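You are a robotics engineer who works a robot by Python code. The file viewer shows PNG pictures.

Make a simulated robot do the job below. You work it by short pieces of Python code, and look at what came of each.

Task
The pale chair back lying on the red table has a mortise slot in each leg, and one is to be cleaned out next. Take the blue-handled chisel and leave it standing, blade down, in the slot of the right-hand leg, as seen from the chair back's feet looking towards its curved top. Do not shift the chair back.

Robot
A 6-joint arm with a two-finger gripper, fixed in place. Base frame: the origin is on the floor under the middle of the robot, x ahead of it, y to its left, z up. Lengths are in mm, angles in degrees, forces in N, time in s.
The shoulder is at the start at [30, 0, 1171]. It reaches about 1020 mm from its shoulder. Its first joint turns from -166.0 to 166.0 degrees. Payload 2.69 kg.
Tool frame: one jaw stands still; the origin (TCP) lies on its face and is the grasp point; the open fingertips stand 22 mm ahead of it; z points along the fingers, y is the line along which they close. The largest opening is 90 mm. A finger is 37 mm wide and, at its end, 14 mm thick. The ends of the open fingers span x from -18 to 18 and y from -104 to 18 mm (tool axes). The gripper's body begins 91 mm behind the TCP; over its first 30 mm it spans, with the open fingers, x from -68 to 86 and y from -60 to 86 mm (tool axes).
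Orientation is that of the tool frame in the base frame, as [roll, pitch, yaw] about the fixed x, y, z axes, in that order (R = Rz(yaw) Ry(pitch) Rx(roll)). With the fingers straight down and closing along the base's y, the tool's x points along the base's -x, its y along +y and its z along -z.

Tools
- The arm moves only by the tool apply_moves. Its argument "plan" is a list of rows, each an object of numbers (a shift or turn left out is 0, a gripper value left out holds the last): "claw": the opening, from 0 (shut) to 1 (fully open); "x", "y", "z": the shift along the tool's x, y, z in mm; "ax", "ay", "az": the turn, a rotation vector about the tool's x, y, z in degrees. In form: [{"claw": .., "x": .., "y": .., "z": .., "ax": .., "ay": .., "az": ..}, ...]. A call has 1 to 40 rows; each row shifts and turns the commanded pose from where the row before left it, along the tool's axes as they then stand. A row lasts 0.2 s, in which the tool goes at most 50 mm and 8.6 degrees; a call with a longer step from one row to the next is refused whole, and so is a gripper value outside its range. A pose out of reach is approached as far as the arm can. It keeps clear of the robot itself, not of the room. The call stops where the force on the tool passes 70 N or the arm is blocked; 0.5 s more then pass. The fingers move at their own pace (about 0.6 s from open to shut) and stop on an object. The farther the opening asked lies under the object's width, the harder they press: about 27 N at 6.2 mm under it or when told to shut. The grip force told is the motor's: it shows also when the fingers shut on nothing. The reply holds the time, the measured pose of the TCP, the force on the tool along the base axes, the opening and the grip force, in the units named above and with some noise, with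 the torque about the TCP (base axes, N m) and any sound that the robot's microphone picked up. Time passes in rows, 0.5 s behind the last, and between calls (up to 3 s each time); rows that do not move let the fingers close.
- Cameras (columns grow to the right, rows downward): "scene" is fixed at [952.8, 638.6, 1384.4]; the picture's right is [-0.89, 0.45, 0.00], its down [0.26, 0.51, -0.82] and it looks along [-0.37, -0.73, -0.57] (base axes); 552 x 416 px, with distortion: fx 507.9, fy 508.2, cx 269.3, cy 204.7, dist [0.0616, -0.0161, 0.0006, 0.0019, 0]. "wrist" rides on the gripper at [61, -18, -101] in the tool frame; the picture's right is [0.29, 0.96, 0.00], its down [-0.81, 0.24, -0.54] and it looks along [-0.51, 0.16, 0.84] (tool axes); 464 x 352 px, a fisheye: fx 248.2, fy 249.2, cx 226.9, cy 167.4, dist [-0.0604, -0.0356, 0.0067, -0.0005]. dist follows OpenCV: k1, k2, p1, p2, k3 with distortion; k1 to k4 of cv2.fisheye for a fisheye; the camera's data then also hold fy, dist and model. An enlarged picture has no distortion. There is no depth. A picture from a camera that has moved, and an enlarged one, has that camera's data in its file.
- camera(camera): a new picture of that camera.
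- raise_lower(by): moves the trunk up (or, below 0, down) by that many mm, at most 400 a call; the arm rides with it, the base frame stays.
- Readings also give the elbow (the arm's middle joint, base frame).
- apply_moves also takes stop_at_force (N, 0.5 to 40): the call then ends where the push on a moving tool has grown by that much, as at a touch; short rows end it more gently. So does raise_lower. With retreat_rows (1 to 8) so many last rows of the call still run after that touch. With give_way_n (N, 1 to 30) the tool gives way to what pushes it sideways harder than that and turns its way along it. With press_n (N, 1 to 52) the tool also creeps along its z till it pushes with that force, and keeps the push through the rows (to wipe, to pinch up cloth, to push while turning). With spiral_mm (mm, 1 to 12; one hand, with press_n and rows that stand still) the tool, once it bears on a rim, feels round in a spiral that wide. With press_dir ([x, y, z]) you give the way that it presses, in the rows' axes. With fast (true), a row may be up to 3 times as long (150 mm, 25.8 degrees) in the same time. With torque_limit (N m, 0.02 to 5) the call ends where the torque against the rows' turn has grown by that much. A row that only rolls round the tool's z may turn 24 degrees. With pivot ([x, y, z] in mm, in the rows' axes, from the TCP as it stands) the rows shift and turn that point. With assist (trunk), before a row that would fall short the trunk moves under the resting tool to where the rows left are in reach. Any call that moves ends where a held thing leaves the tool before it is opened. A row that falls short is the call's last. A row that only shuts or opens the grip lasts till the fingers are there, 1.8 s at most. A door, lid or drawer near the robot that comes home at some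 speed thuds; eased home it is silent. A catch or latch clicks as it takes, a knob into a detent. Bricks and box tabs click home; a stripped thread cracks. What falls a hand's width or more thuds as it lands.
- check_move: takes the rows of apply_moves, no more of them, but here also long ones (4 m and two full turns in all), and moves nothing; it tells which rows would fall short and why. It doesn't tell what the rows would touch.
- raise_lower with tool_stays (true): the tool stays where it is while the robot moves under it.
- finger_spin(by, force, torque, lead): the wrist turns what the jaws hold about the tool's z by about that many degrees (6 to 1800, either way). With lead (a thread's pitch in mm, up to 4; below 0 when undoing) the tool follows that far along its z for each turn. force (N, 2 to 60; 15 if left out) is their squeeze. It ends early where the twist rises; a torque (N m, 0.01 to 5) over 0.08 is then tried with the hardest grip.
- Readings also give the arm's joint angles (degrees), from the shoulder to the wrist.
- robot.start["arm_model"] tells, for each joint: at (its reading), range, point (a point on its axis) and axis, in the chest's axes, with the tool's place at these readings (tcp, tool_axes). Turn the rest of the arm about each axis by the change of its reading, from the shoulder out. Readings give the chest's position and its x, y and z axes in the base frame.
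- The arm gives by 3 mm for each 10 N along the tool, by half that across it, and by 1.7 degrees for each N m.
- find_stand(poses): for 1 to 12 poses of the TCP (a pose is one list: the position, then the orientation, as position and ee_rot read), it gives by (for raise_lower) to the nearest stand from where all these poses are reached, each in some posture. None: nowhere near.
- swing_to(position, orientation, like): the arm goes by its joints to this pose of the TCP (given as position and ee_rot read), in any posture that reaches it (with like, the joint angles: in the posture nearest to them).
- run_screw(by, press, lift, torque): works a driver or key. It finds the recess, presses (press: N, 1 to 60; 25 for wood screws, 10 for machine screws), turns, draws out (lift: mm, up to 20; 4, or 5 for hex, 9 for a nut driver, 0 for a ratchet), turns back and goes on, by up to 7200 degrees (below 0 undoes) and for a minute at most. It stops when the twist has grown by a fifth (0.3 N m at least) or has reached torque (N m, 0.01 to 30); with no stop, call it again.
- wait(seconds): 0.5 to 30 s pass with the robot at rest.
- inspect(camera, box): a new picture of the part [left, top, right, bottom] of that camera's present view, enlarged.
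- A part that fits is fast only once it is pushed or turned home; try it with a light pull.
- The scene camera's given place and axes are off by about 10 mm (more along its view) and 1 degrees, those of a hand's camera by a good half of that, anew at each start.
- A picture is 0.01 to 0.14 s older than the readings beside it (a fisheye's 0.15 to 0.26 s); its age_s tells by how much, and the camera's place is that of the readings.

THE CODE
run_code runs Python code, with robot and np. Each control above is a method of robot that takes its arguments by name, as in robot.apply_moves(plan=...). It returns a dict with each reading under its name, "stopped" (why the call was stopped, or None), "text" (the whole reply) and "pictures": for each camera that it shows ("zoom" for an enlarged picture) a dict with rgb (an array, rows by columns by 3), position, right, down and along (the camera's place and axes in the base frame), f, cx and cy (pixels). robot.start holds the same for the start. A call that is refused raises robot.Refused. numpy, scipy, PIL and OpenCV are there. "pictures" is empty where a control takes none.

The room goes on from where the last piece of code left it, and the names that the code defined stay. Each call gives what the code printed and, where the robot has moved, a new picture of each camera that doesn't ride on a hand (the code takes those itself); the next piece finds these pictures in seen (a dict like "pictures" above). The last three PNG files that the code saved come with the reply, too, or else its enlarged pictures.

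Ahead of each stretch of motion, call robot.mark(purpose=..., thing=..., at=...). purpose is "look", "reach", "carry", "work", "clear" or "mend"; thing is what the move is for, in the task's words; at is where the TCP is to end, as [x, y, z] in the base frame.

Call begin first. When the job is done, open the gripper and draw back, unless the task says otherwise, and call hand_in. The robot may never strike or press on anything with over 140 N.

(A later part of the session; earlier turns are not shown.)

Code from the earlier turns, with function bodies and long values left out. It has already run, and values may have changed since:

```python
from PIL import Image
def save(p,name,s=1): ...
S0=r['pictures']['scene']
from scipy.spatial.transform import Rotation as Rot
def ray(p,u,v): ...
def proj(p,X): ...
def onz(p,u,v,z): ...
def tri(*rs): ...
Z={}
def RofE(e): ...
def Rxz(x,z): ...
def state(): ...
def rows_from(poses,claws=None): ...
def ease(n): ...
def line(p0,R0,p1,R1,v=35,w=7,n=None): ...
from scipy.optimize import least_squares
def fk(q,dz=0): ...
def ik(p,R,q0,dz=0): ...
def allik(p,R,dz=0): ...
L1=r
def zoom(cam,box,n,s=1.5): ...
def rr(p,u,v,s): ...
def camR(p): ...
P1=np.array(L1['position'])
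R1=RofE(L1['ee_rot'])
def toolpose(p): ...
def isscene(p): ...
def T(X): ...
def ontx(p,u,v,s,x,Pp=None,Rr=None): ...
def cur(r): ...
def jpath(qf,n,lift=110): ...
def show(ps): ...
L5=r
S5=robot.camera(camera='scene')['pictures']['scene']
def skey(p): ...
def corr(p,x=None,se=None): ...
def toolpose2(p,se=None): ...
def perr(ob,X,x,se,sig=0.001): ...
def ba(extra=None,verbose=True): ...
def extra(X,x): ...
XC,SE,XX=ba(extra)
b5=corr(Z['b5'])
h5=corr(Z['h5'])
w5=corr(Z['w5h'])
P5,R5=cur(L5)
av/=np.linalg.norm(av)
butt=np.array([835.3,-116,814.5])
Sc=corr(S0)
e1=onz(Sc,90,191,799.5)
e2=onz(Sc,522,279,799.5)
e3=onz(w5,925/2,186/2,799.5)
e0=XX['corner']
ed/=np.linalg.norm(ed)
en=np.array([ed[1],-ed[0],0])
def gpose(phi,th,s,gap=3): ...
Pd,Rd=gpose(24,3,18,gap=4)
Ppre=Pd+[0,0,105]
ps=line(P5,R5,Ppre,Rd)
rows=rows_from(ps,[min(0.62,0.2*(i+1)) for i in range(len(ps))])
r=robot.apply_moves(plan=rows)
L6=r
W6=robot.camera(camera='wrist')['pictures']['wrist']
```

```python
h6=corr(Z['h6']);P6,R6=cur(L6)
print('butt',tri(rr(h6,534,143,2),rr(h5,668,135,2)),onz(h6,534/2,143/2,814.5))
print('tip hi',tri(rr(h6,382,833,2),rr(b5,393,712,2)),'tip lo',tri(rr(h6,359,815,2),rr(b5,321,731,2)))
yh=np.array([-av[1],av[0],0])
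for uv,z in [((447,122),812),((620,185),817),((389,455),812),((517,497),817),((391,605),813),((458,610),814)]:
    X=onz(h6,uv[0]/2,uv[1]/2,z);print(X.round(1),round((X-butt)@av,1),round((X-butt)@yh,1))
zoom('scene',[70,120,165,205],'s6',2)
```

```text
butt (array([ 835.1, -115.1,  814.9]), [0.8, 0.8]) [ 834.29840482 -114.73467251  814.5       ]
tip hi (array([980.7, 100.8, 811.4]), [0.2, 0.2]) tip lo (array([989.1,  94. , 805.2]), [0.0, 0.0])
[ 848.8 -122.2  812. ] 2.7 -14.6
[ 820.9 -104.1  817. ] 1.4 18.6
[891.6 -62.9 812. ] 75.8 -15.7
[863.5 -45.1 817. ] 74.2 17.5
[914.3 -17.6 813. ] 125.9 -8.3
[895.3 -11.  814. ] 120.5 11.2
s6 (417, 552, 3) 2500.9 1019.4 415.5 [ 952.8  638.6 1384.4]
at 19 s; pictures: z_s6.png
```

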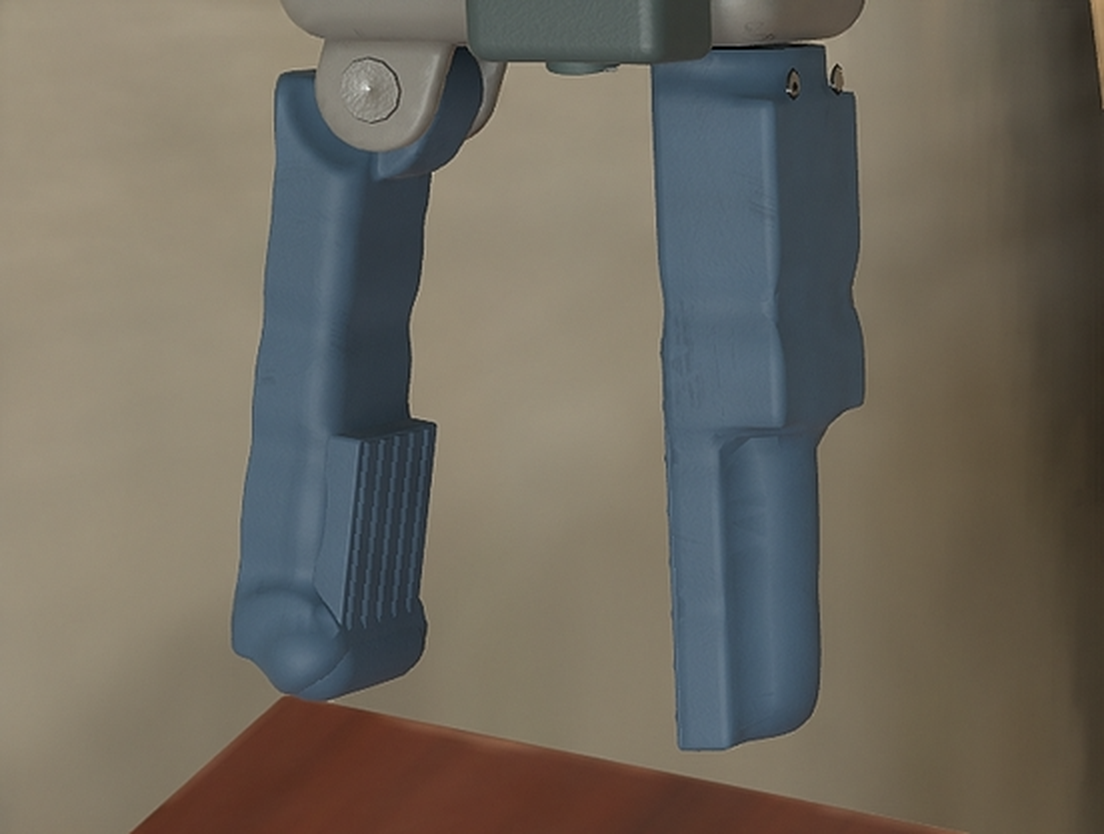

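```python
s6=corr(Z['s6'])
for uv in [(368,90),(360,438),(342,628),(348,650),(335,680),(300,696),(262,672),(234,650),(678,748),(726,748)]: print(uv,ontx(s6,*uv,2,-16,P6,R6))
r=robot.raise_lower(by=-80); print(r['text'])
p,R_=cur(r)
tg=Pd+yh*0.8; tg[2]=Pd[2]+0.3
ps=line(p,R_,tg,Rd,n=6)
r=robot.apply_moves(plan=rows_from(ps,[0.5]*6),stop_at_force=4); print(r['text']); L7=r
W7=robot.camera(camera='wrist')['pictures']['wrist']; save(W7,'w7.png',2)
zoom('scene',[85,195,175,285],'s7',2)
```

```text
(368, 90) [-16.  -48.2 -83.7]
(360, 438) [-16.  -52.8 -27.4]
(342, 628) [-16.  -57.7   4.1]
(348, 650) [-16.  -56.9   7.7]
(335, 680) [-16.  -59.5  12.8]
(300, 696) [-16.  -65.8  15.7]
(262, 672) [-16.  -72.3  11.9]
(234, 650) [-16.  -77.    8.4]
(678, 748) [-16.   -0.2  22. ]
(726, 748) [-16.    8.1  21.6]
time_s: 21.3
position: [834.4, -81.9, 856.1]
ee_rot: [176.5, 23.9, -126.3]
force: [0.4, 0.0, 0.6]
ft_torque: [-0.03, 0.04, -0.01]
width: 55.7
gripper_force: 0.1
joint angles: [12.5, 76.1, 0.0, 30.9, 25.3, 67.9, -75.5]
elbow: [426.4, -90.0, 1149.4]
trunk travel left (down, up): [-160.0, 380.0]
chest position: [4.6, -1.4, 1089.8]
chest axes: [[1.0, 0.0, -0.0044], [0.0, 1.0, 0.0008], [0.0044, -0.0008, 1.0]]
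time_s: 22.8
position: [834.4, -80.7, 827.5]
ee_rot: [176.9, 24.2, -126.3]
force: [-0.6, -0.1, -0.2]
ft_torque: [0.01, -0.02, 0.0]
width: 44.8
gripper_force: 0.1
joint angles: [12.4, 78.0, 0.0, 31.5, 25.7, 65.5, -76.7]
elbow: [423.5, -85.4, 1135.1]
joints allow a turn about the tool's z of: [240.0, -90.0]
trunk travel left (down, up): [-160.0, 380.0]
chest position: [4.9, -1.4, 1089.9]
chest axes: [[1.0, 0.0, -0.0047], [0.0, 1.0, 0.0009], [0.0047, -0.0009, 1.0]]
s7 (417, 552, 3) 2362.8 921.0 44.8 [ 952.8  638.6 1384.4]
at 23 s; pictures: scene, w7.png, z_s7.png
```

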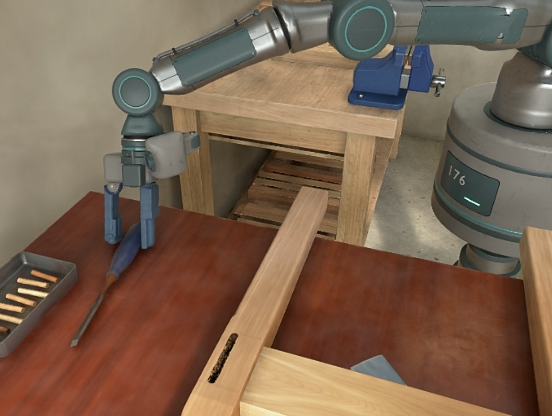

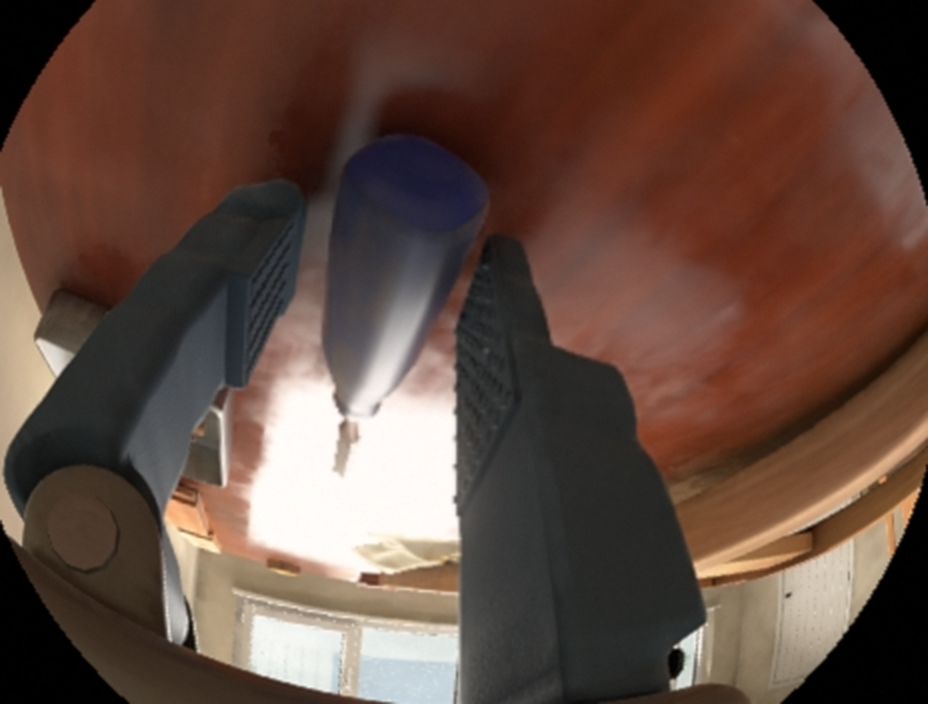

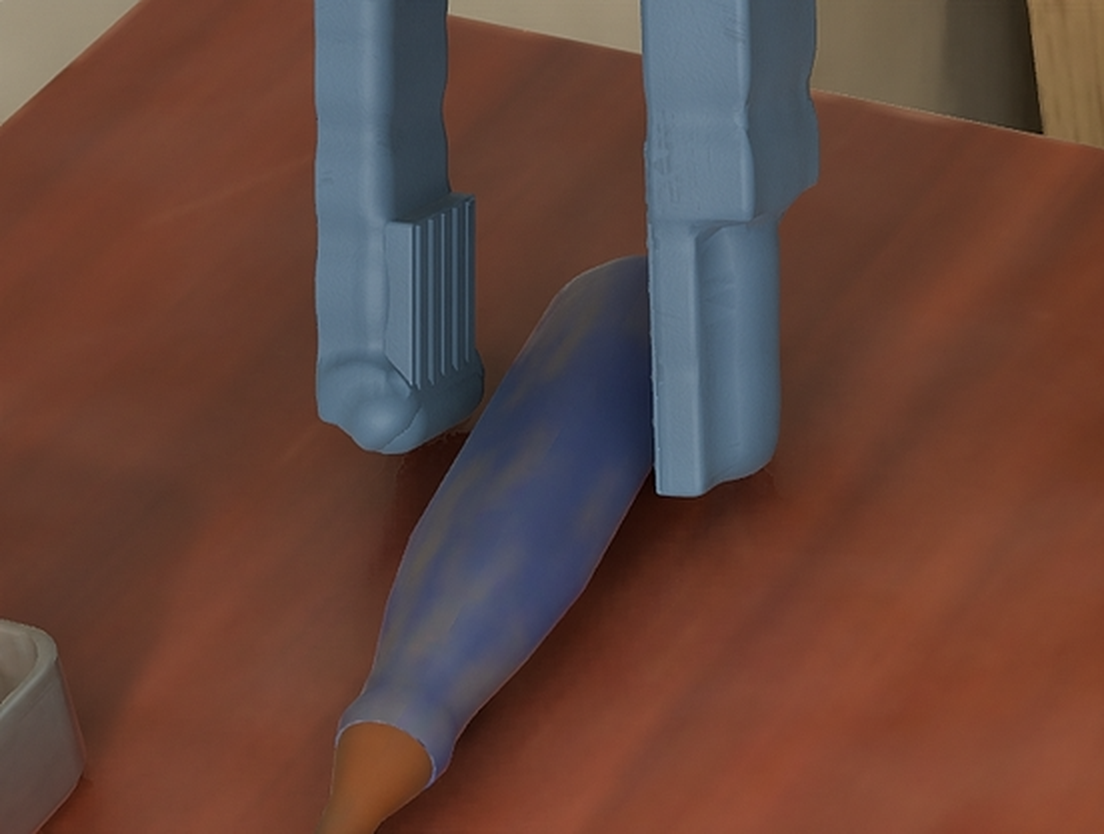

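```python
p,R_=cur(L7)
d=R_.inv().apply(-yh*2.5+[0,0,0.4])
r=robot.apply_moves(plan=[dict(x=d[0],y=d[1],z=d[2],claw=0.4),dict(claw=28.5/90),dict(),dict()]); print(r['text']); L8=r
W8=robot.camera(camera='wrist')['pictures']['wrist']; save(W8,'w8.png',2)
zoom('scene',[60,205,165,355],'s8',2)
```

```text
time_s: 23.9
position: [836.5, -82.2, 827.0]
ee_rot: [177.1, 24.0, -126.0]
force: [0.4, 0.9, 0.0]
mean force: [-0.31, -0.45, 0.0]
ft_torque: [-0.01, 0.04, -0.01]
width: 32.1
gripper_force: 16.6
joint angles: [12.4, 78.9, 0.0, 29.6, 25.4, 66.1, -76.4]
elbow: [426.9, -88.1, 1130.5]
joints allow a turn about the tool's z of: [240.0, -90.0]
trunk travel left (down, up): [-160.0, 380.0]
chest position: [4.9, -1.4, 1089.9]
chest axes: [[1.0, 0.0, -0.0046], [0.0, 1.0, 0.0009], [0.0046, -0.0009, 1.0]]
s8 (417, 552, 3) 1423.6 712.4 -0.8 [ 952.8  638.6 1384.4]
at 24 s; pictures: scene, w8.png, z_s8.png
```

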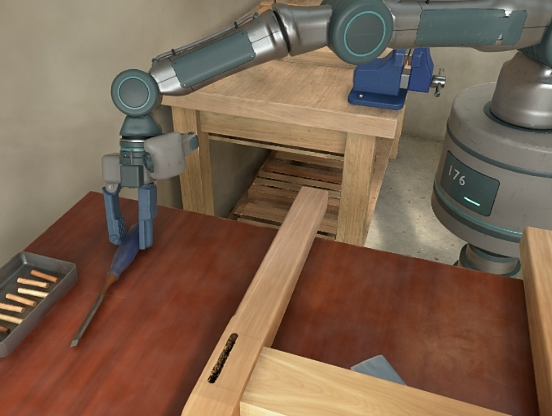

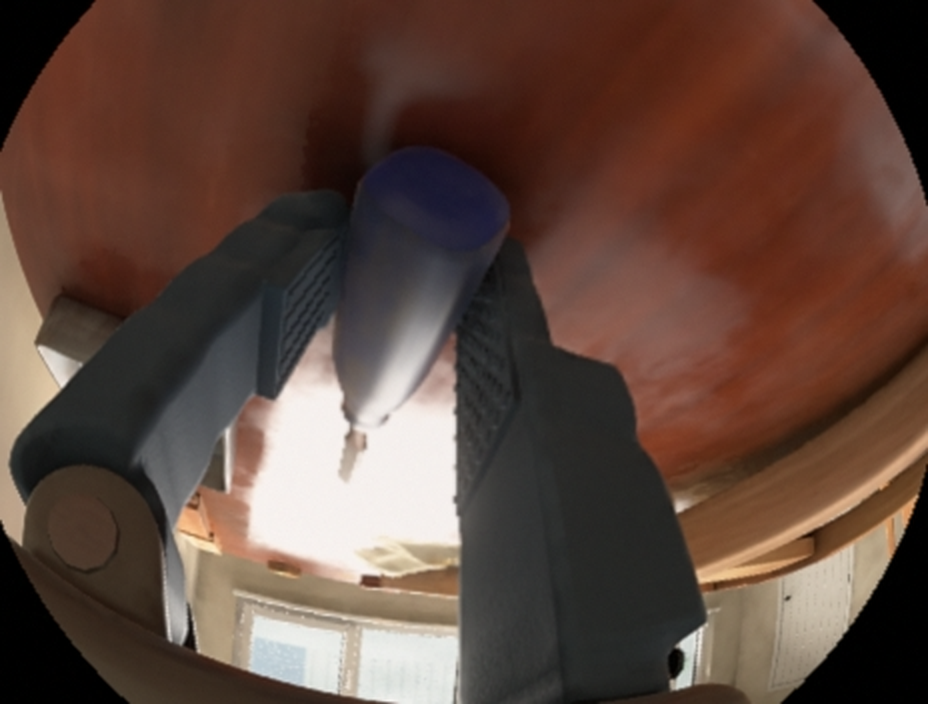

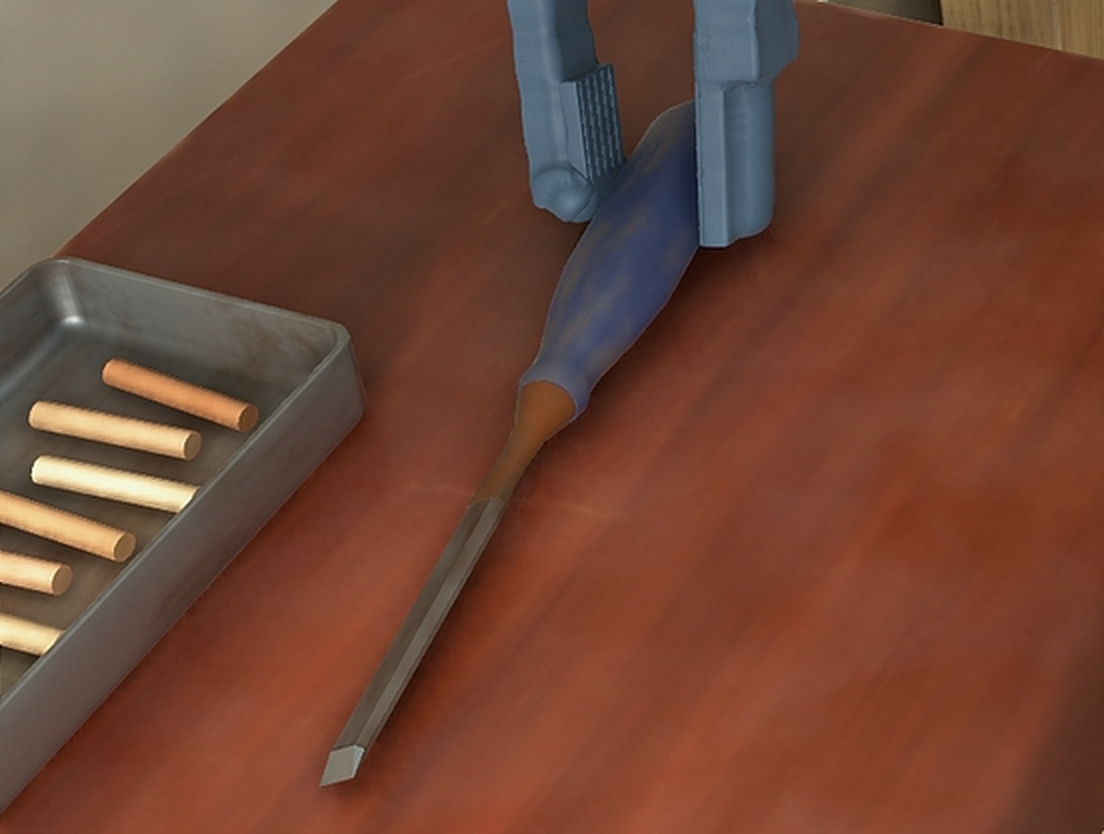

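```python
p,R_=cur(L8)
b0=np.array([834.5,-115,814.8]); bT=R_.inv().apply(b0-p); print(bT)
dyaw=np.degrees(np.arctan2(en[1],en[0])-np.arctan2(av[1],av[0])); print(dyaw)
b1=b0-en*((b0-e0)@en+47)
Rn=Rot.from_euler('z',dyaw,degrees=True)*R_
ps=line(b0,R_,b1,Rn,n=12)
ps=[(pp-RR.apply(bT)+[0,0,2.0 if i>0 else 0],RR) for i,(pp,RR) in enumerate(ps)]
rows=rows_from(ps); print(robot.check_move(plan=rows)['text'])
robot.mark(purpose='mend',thing='blue-handled chisel',at=[float(v) for v in ps[-1][0]])
r=robot.apply_moves(plan=rows); print(r['text']); L9=r
W9=robot.camera(camera='wrist')['pictures']['wrist']; save(W9,'w9.png',2)
zoom('scene',[95,165,215,305],'s9',2)
zoom('wrist',[130,40,290,250],'h9',2)
```

```text
[ 30.27774479 -17.63233186  -1.01933482]
-9.83583312967249
every row is in reach
time_s: 27.4
position: [739.3, -184.8, 829.0]
ee_rot: [176.8, 23.9, -136.1]
force: [-0.5, 0.6, -2.5]
ft_torque: [-0.04, 0.09, 0.0]
width: 32.1
gripper_force: 16.4
joint angles: [22.0, 61.7, 0.0, 66.2, 31.3, 49.2, -86.8]
elbow: [379.4, -140.9, 1248.2]
joints allow a turn about the tool's z of: [260.0, -80.0]
trunk travel left (down, up): [-160.0, 380.0]
chest position: [4.9, -2.8, 1090.8]
chest axes: [[1.0, 0.0, -0.0041], [0.0, 1.0, 0.0014], [0.0041, -0.0014, 1.0]]
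s9 (417, 552, 3) 1518.0 616.0 118.5 [ 952.8  638.6 1384.4]
h9 (464, 464, 3) 465.9 274.1 290.3 [ 688.2 -269.3  894.5]
at 27 s; pictures: scene, w9.png, z_s9.png, z_h9.png
```

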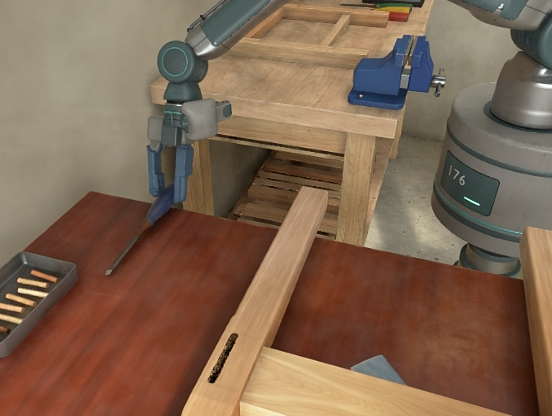

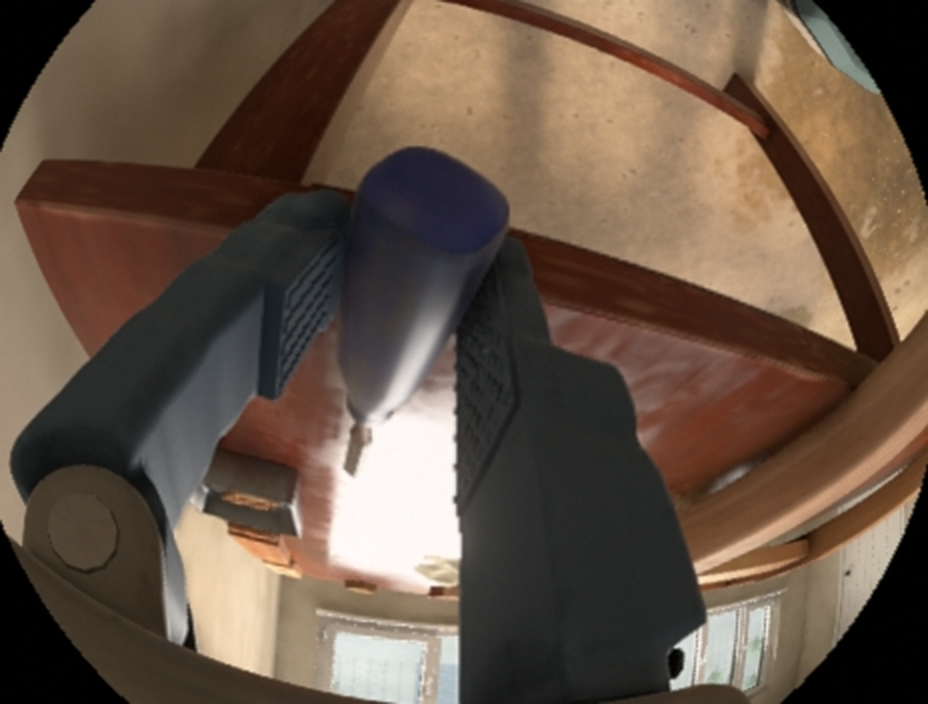

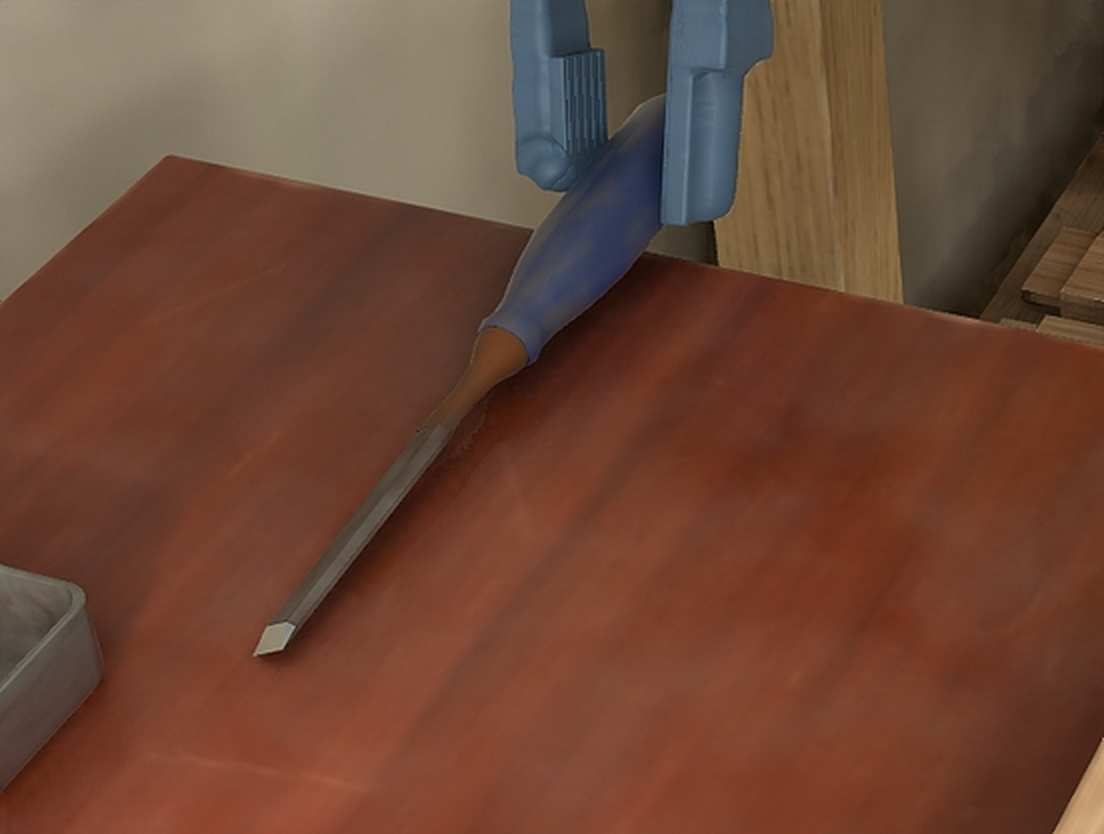

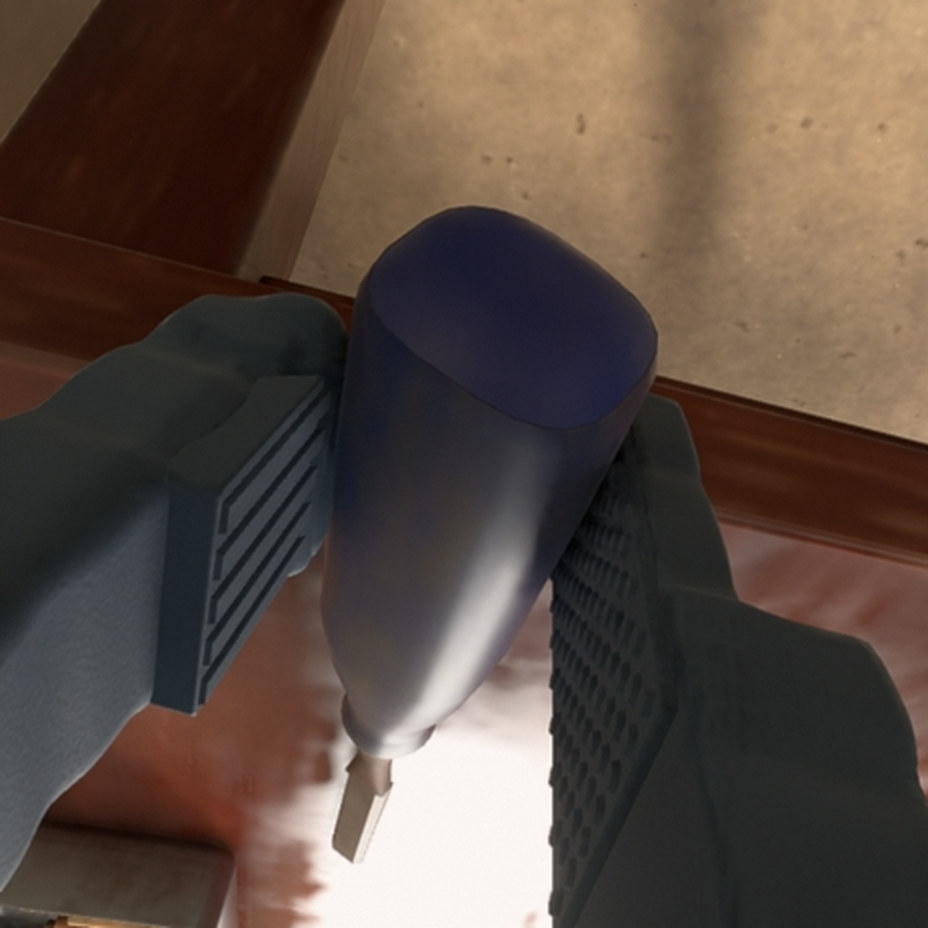

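```python
zoom('scene',[98,235,148,283],'b9',2);zoom('wrist',[150,195,205,250],'t9',2)
P9,R9=cur(L9);h9=corr(Z['h9']);s9=corr(Z['s9'])
for uv in [(0,347),(725,527),(927,557)]:
    X=onz(h9,uv[0]/2,uv[1]/2,799.5);print('edge',X.round(1),((X-e0)@en).round(1))
bb=P9+R9.apply(bT);print(bb,(bb-e0)@en)
def onplane(p,u,v,s,X0,n):
    o,d=rr(p,u,v,s);return o+d*((X0-o)@n)/(d@n)
out=[(371,290),(377,265),(400,237),(435,215),(470,206),(505,212),(550,233),(600,267),(640,305),(656,335),(650,365),(628,397),(595,423),(560,429),(515,420),(470,393),(425,362),(385,325)]
pts=np.array([onplane(h9,*uv,2,bb,en)-bb for uv in out]); uv=np.c_[pts@ed,pts[:,2]]
def f(v):
    c,s=np.cos(v[2]),np.sin(v[2]);d=uv-v[:2];x=d@[c,s];y=d@[-s,c]
    return ((np.abs(x/v[3])**v[5]+np.abs(y/v[4])**v[5])**(1/v[5])-1)*14
s=least_squares(f,[0,0,.5,16,12,3]);print(s.x,np.degrees(s.x[2]),np.abs(s.fun).max())
```

```text
b9 (417, 552, 3) 4432.8 1547.0 -262.9 [ 952.8  638.6 1384.4]
t9 (464, 464, 3) 1730.9 602.0 -178.7 [ 688.2 -269.3  894.5]
edge [ 812.8 -232.5  799.5] -0.3
edge [ 733.3 -148.6  799.5] 3.1
edge [ 704.9 -126.1  799.5] -1.1
[ 731.59093818 -216.73002812  816.76383761] -46.412476858680996
[-1.02016426e-02  7.11433076e-01  5.67699305e-01  1.54938958e+01
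  1.38284514e+01  2.78897883e+00] 32.526774233382405 0.5658040198584151
at 27 s; pictures: z_b9.png, z_t9.png
```

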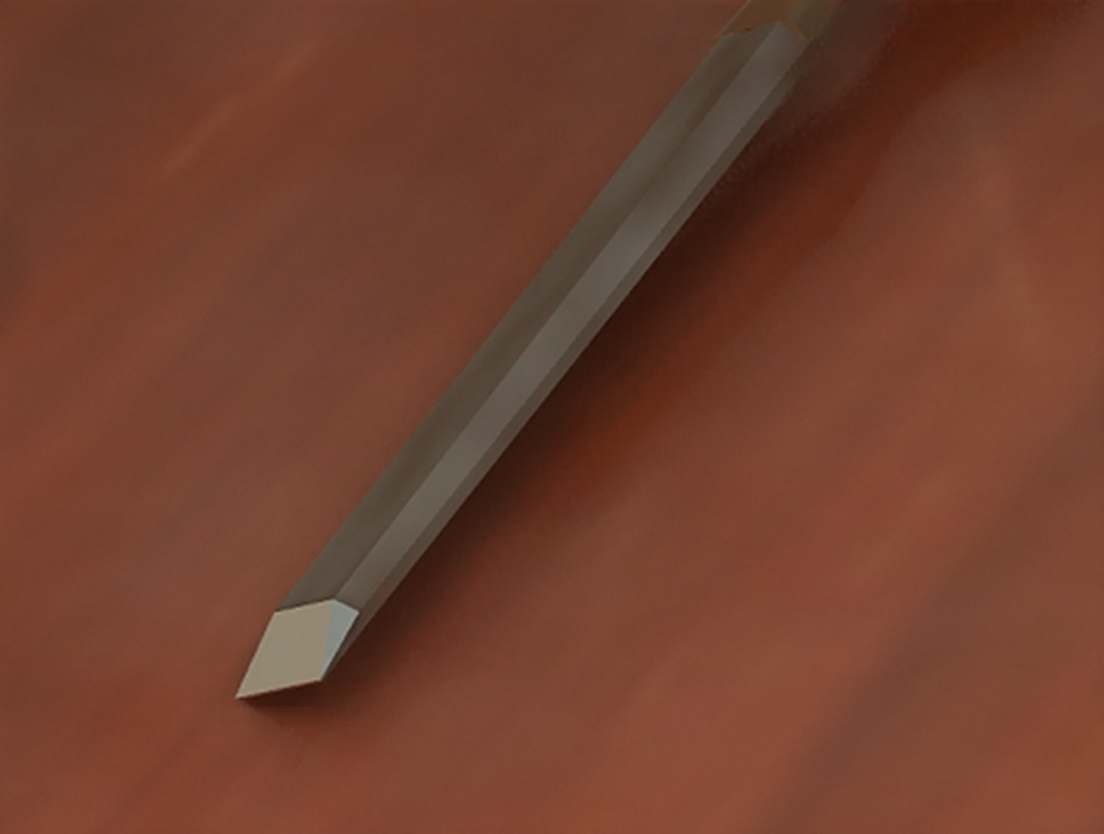

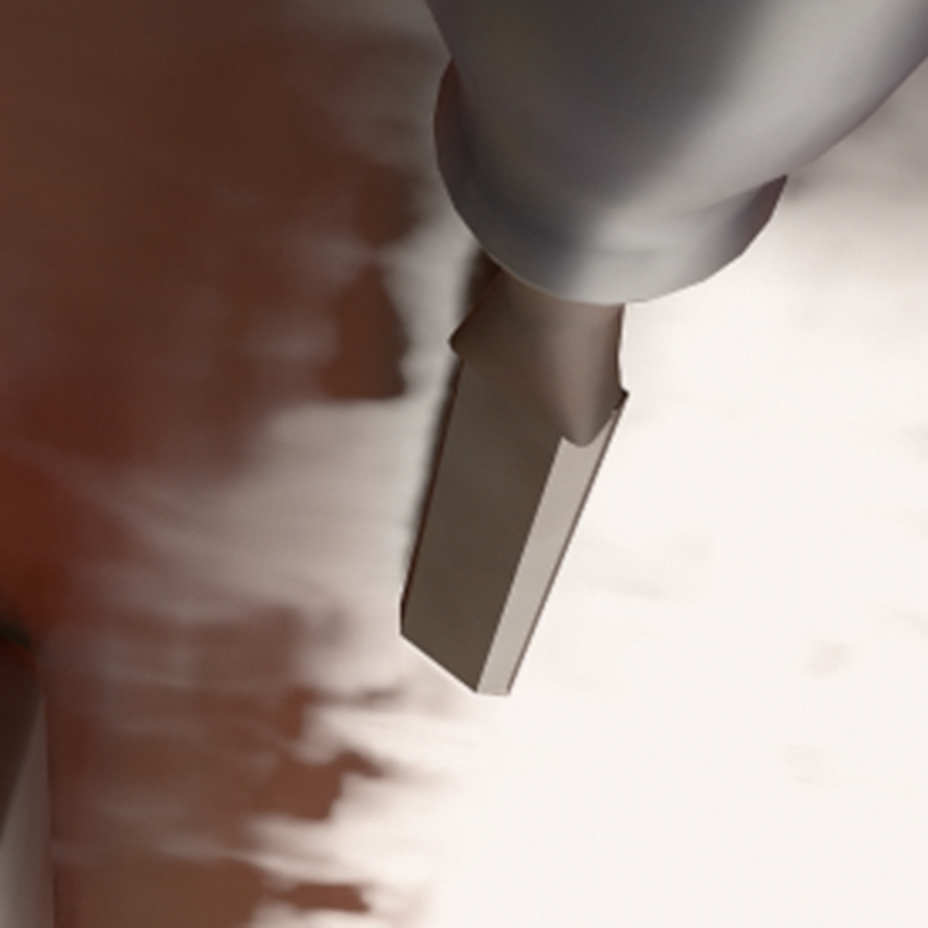

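```python
b9=corr(Z['b9']);t9=corr(Z['t9'])
print(tri(rr(b9,333,600,2),rr(t9,477,693,2)),tri(rr(b9,275,611,2),rr(t9,402,634,2)))
ps=[];n=6
for k in ease(n):
    Q=Rot.from_rotvec(np.radians(26*k)*en)
    ps.append((bb+Q.apply(P9-bb)+[0,0,-1.5*k],Q*R9))
print(ps[-1][1].apply([0,0,1]),ps[-1][1].apply([0,1,0]))
for c_ in [(-17,0,22),(-17,8,22),(-10,8,22),(-5,14,17),(0,14,17)]:
    X=ps[-1][0]+ps[-1][1].apply(c_);print(c_,((X-e0)@en).round(1),X[2].round(1))
rows=rows_from(ps);print(robot.check_move(plan=rows)['text'])
print(R9.apply([0,1,0]))
```

```text
(array([906.2, -37.2, 808.6]), [0.6, 0.6]) (array([911.2, -42.9, 804.6]), [0.6, 0.6])
[-0.02750201  0.59961603 -0.79981514] [-0.62111468  0.61666865  0.48366965]
(-17, 0, 22) 6.1 822.2
(-17, 8, 22) 6.1 826.1
(-10, 8, 22) -0.3 823.6
(-5, 14, 17) -6.9 828.7
(0, 14, 17) -11.5 826.9
would fall short: row 6 (row 6: the arm is stretched; short by 2.0 mm and 3.0 degrees; no clear posture reaches the last pose from here; it does with the tool turned by [-23.0, -15.0, -11.0] degrees about the base axes; with assist the robot looks for a place from which the rows are in reach)
[-0.70861636  0.7037459   0.05103503]
at 27 s; pictures: scene
```

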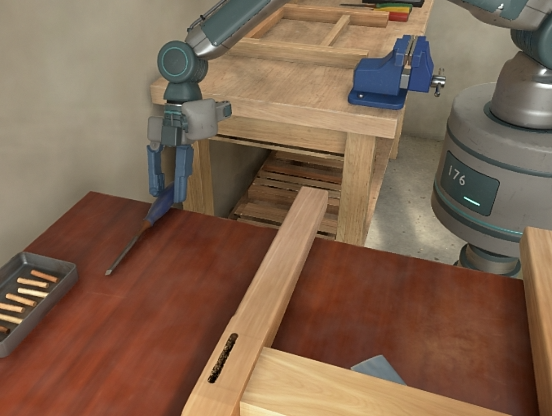

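```python
zoom('scene',[135,60,255,170],'pod9',2)
Image.fromarray(S5['rgb'][60:260,140:350].astype(np.uint8)).resize((1050,1000),Image.LANCZOS).save('s5crop.png')
def trayT(u,v,L_):
    p_,R_=cur(L_);o,d=ray(Sc,u,v);return R_.inv().apply(o-p_),R_.inv().apply(d)
print('hinge',tri(trayT(88,118,L1),trayT(305,197,L5),trayT(226,108,L9),trayT(186,76,L6)))
print('pod',tri(trayT(102,116,L1),trayT(256,212,L5),trayT(202,119,L9),trayT(156,88,L6)))
for uv in [(82,118),(102,140),(97,91)]: print(ontx(Sc,*uv,1,0,P1,R1))
for uv in [(221,212),(250,230),(290,220),(312,197)]: print(ontx(Sc,*uv,1,0,P5,R5))
```

```text
pod9 (417, 552, 3) 1936.9 558.5 548.9 [ 952.8  638.6 1384.4]
hinge (array([  -0.8,   93.2, -167.3]), [3.8, 3.4, 3.0, 2.4])
pod (array([ -43.6,   62.5, -145.4]), [4.1, 2.3, 0.9, 3.4])
[   0.   104.8 -169.3]
[  -0.    85.4 -131.2]
[   0.    78.5 -200.6]
[  0.   73.  -15.5]
[  0.  116.7 -30.2]
[   0.   119.1 -115.8]
[   0.    96.1 -180.6]
at 27 s; pictures: z_pod9.png, s5crop.png
```

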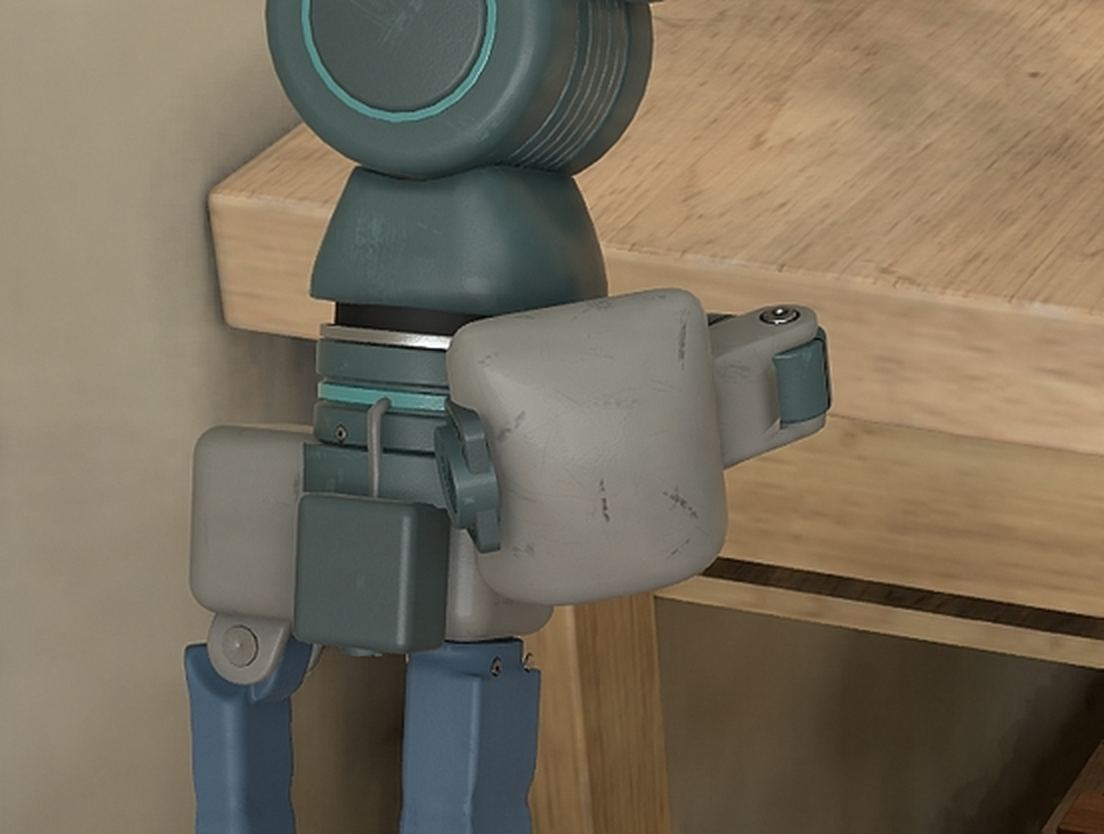

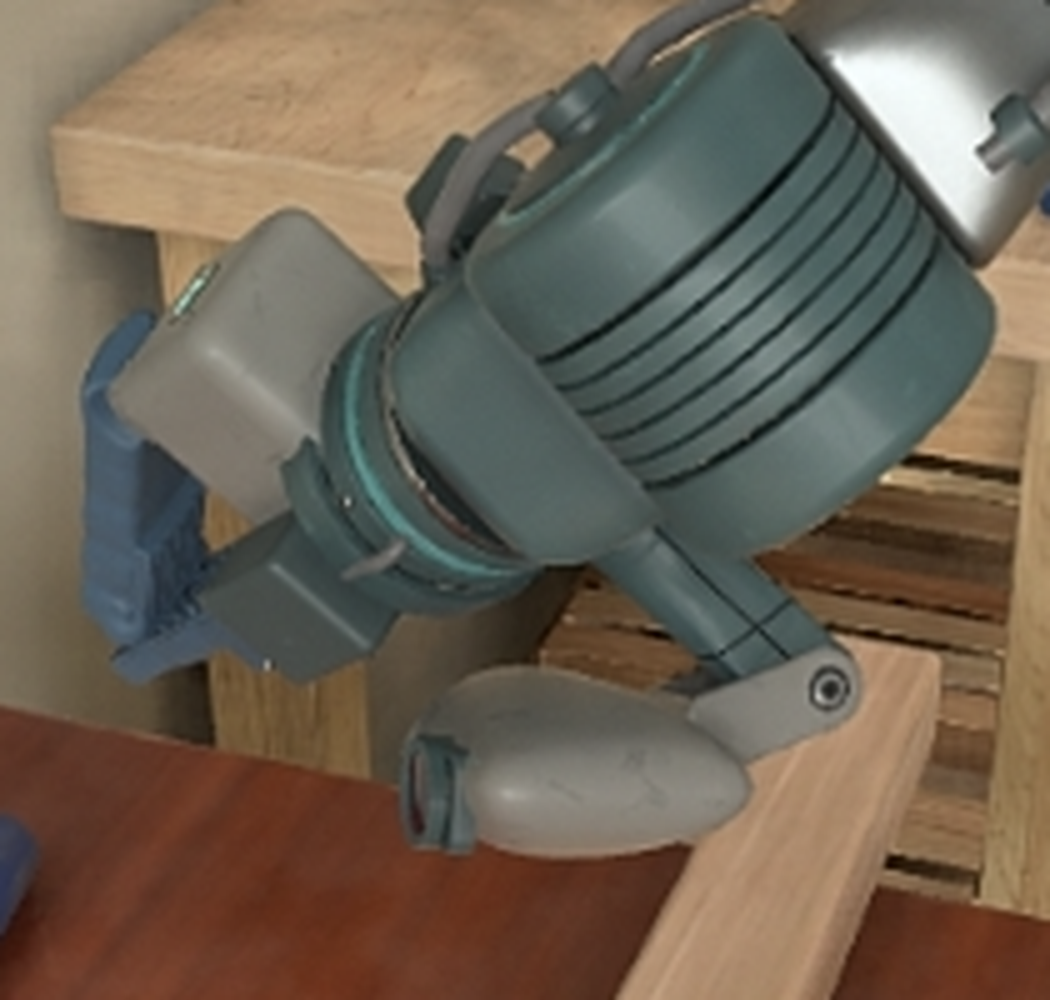

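```python
ps=[];n=6
for k in ease(n):
    Q=Rot.from_rotvec(np.radians(-29*k)*en)
    ps.append((bb+Q.apply(P9-bb)+[0,0,-1.5*k]-en*2*k,Q*R9))
print(ps[-1][1].apply([0,0,1]),ps[-1][1].apply([0,1,0]))
ok=True
for c_ in [(-17,0,22),(-17,8,22),(-10,8,22),(-5,14,17),(0,14,17)]:
    X=ps[-1][0]+ps[-1][1].apply(c_);print(c_,((X-e0)@en).round(1),X[2].round(1))
    if (X-e0)@en>0 and X[2]<800.5: ok=False
rows=rows_from(ps);t=robot.check_move(plan=rows)['text'];print(t)
if ok and t.startswith('every'):
    robot.mark(purpose='mend',thing='blue-handled chisel',at=[float(v) for v in ps[-1][0]])
    r=robot.apply_moves(plan=rows,stop_at_force=6); print(r['text']); L10=r
    W10=robot.camera(camera='wrist')['pictures']['wrist']; save(W10,'w10.png',2)
    zoom('scene',[95,165,215,305],'s10',2)
```

```text
[ 0.57063416  0.00438111 -0.82119271] [-0.6373976   0.63287258 -0.43954135]
(-17, 0, 22) 4.1 805.8
(-17, 8, 22) 4.1 802.3
(-10, 8, 22) -2.3 799.8
(-5, 14, 17) -8.9 799.4
(0, 14, 17) -13.5 797.6
every row is in reach
time_s: 29.2
position: [736.4, -184.2, 818.1]
ee_rot: [-151.8, 21.6, -124.2]
force: [0.3, 1.0, -1.0]
ft_torque: [-0.01, 0.09, -0.02]
width: 32.1
gripper_force: 16.0
joint angles: [18.1, 53.3, 0.0, 91.9, 84.1, 10.5, -149.3]
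elbow: [362.1, -106.1, 1301.5]
joints allow a turn about the tool's z of: [320.0, -30.0]
trunk travel left (down, up): [-160.0, 380.0]
chest position: [4.6, -2.5, 1090.8]
chest axes: [[1.0, 0.0, -0.0039], [0.0, 1.0, 0.0011], [0.0039, -0.0011, 1.0]]
s10 (417, 552, 3) 1518.0 616.0 118.5 [ 952.8  638.6 1384.4]
at 29 s; pictures: scene, w10.png, z_s10.png
```

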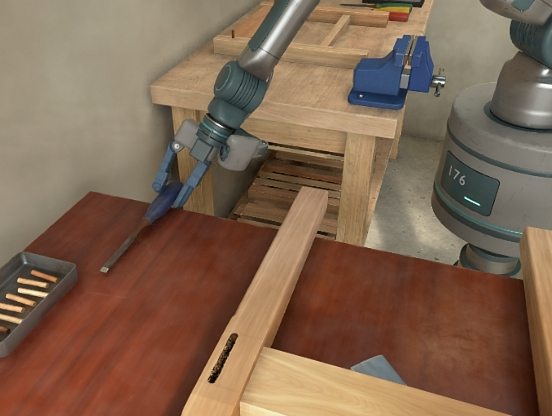

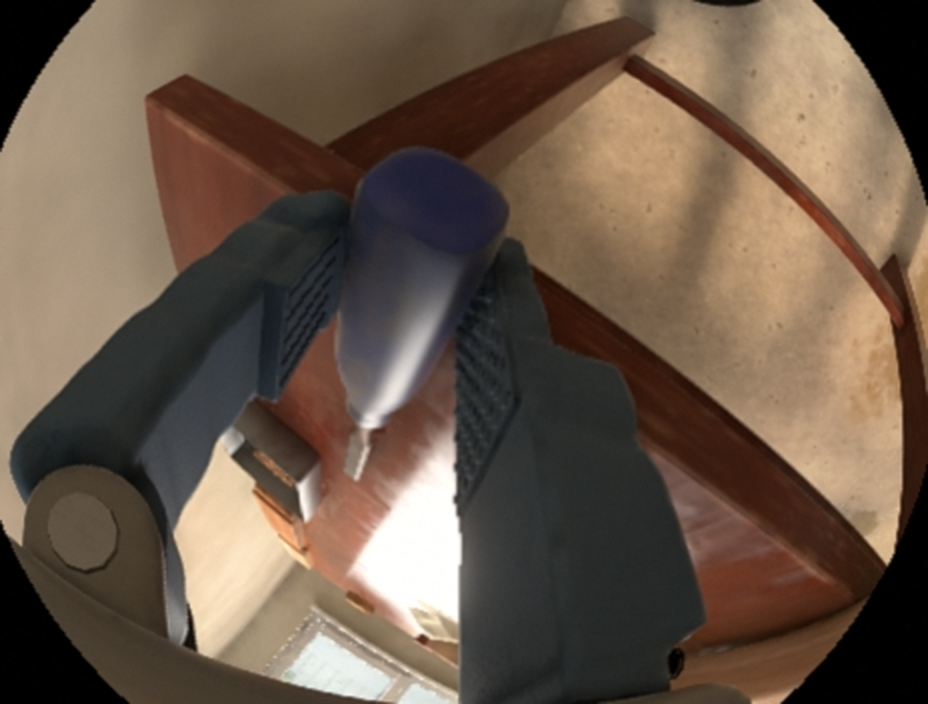

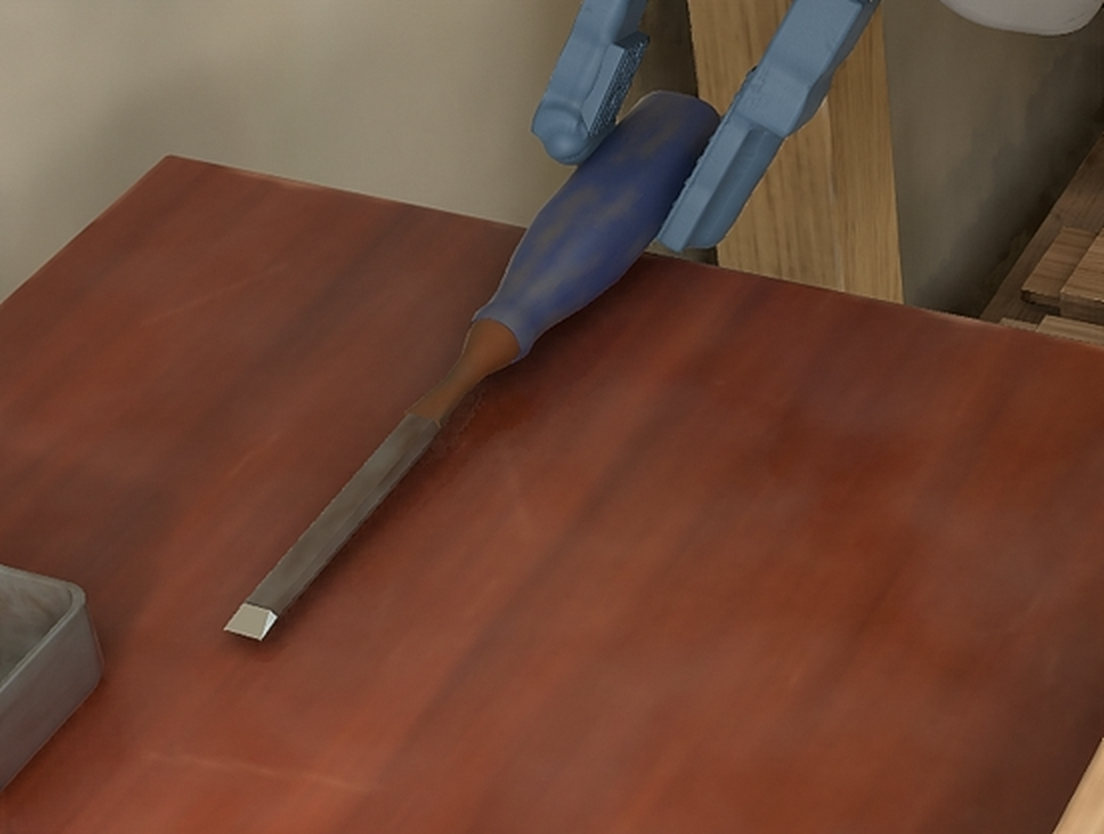

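```python
p,R_=cur(L10)
d1=R_.inv().apply(np.array([0,0,-1.0])-en*1.0)
d2=R_.inv().apply(ed*4.5-en*3+[0,0,0.5])
robot.mark(purpose='mend',thing='blue-handled chisel',at=[float(v) for v in p+ed*4.5-en*4])
r=robot.apply_moves(plan=[dict(x=d1[0],y=d1[1],z=d1[2]),dict(claw=34/90),dict(claw=48/90),dict(x=d2[0],y=d2[1],z=d2[2])]); print(r['text']); L11=r
zoom('scene',[95,165,215,305],'s11',2)
zoom('wrist',[130,40,290,250],'h11',2)
zoom('scene',[90,235,140,283],'b11',2)
```

```text
time_s: 30.6
position: [730.9, -184.5, 816.9]
ee_rot: [-152.0, 21.5, -124.2]
force: [0.1, 1.3, -0.3]
ft_torque: [-0.04, 0.02, 0.02]
width: 48.2
gripper_force: 0.0
joint angles: [18.2, 52.9, 0.0, 93.1, 87.5, 10.6, -152.8]
elbow: [360.9, -106.0, 1303.7]
joints allow a turn about the tool's z of: [330.0, -20.0]
trunk travel left (down, up): [-160.0, 380.0]
chest position: [4.5, -2.5, 1090.8]
chest axes: [[1.0, 0.0, -0.0037], [0.0, 1.0, 0.0011], [0.0037, -0.0011, 1.0]]
s11 (417, 552, 3) 1518.0 616.0 118.5 [ 952.8  638.6 1384.4]
h11 (464, 464, 3) 465.9 274.1 290.3 [ 652.  -242.9  885. ]
b11 (417, 552, 3) 4425.4 1613.8 -261.7 [ 952.8  638.6 1384.4]
at 31 s; pictures: scene, z_s11.png, z_h11.png, z_b11.png
```

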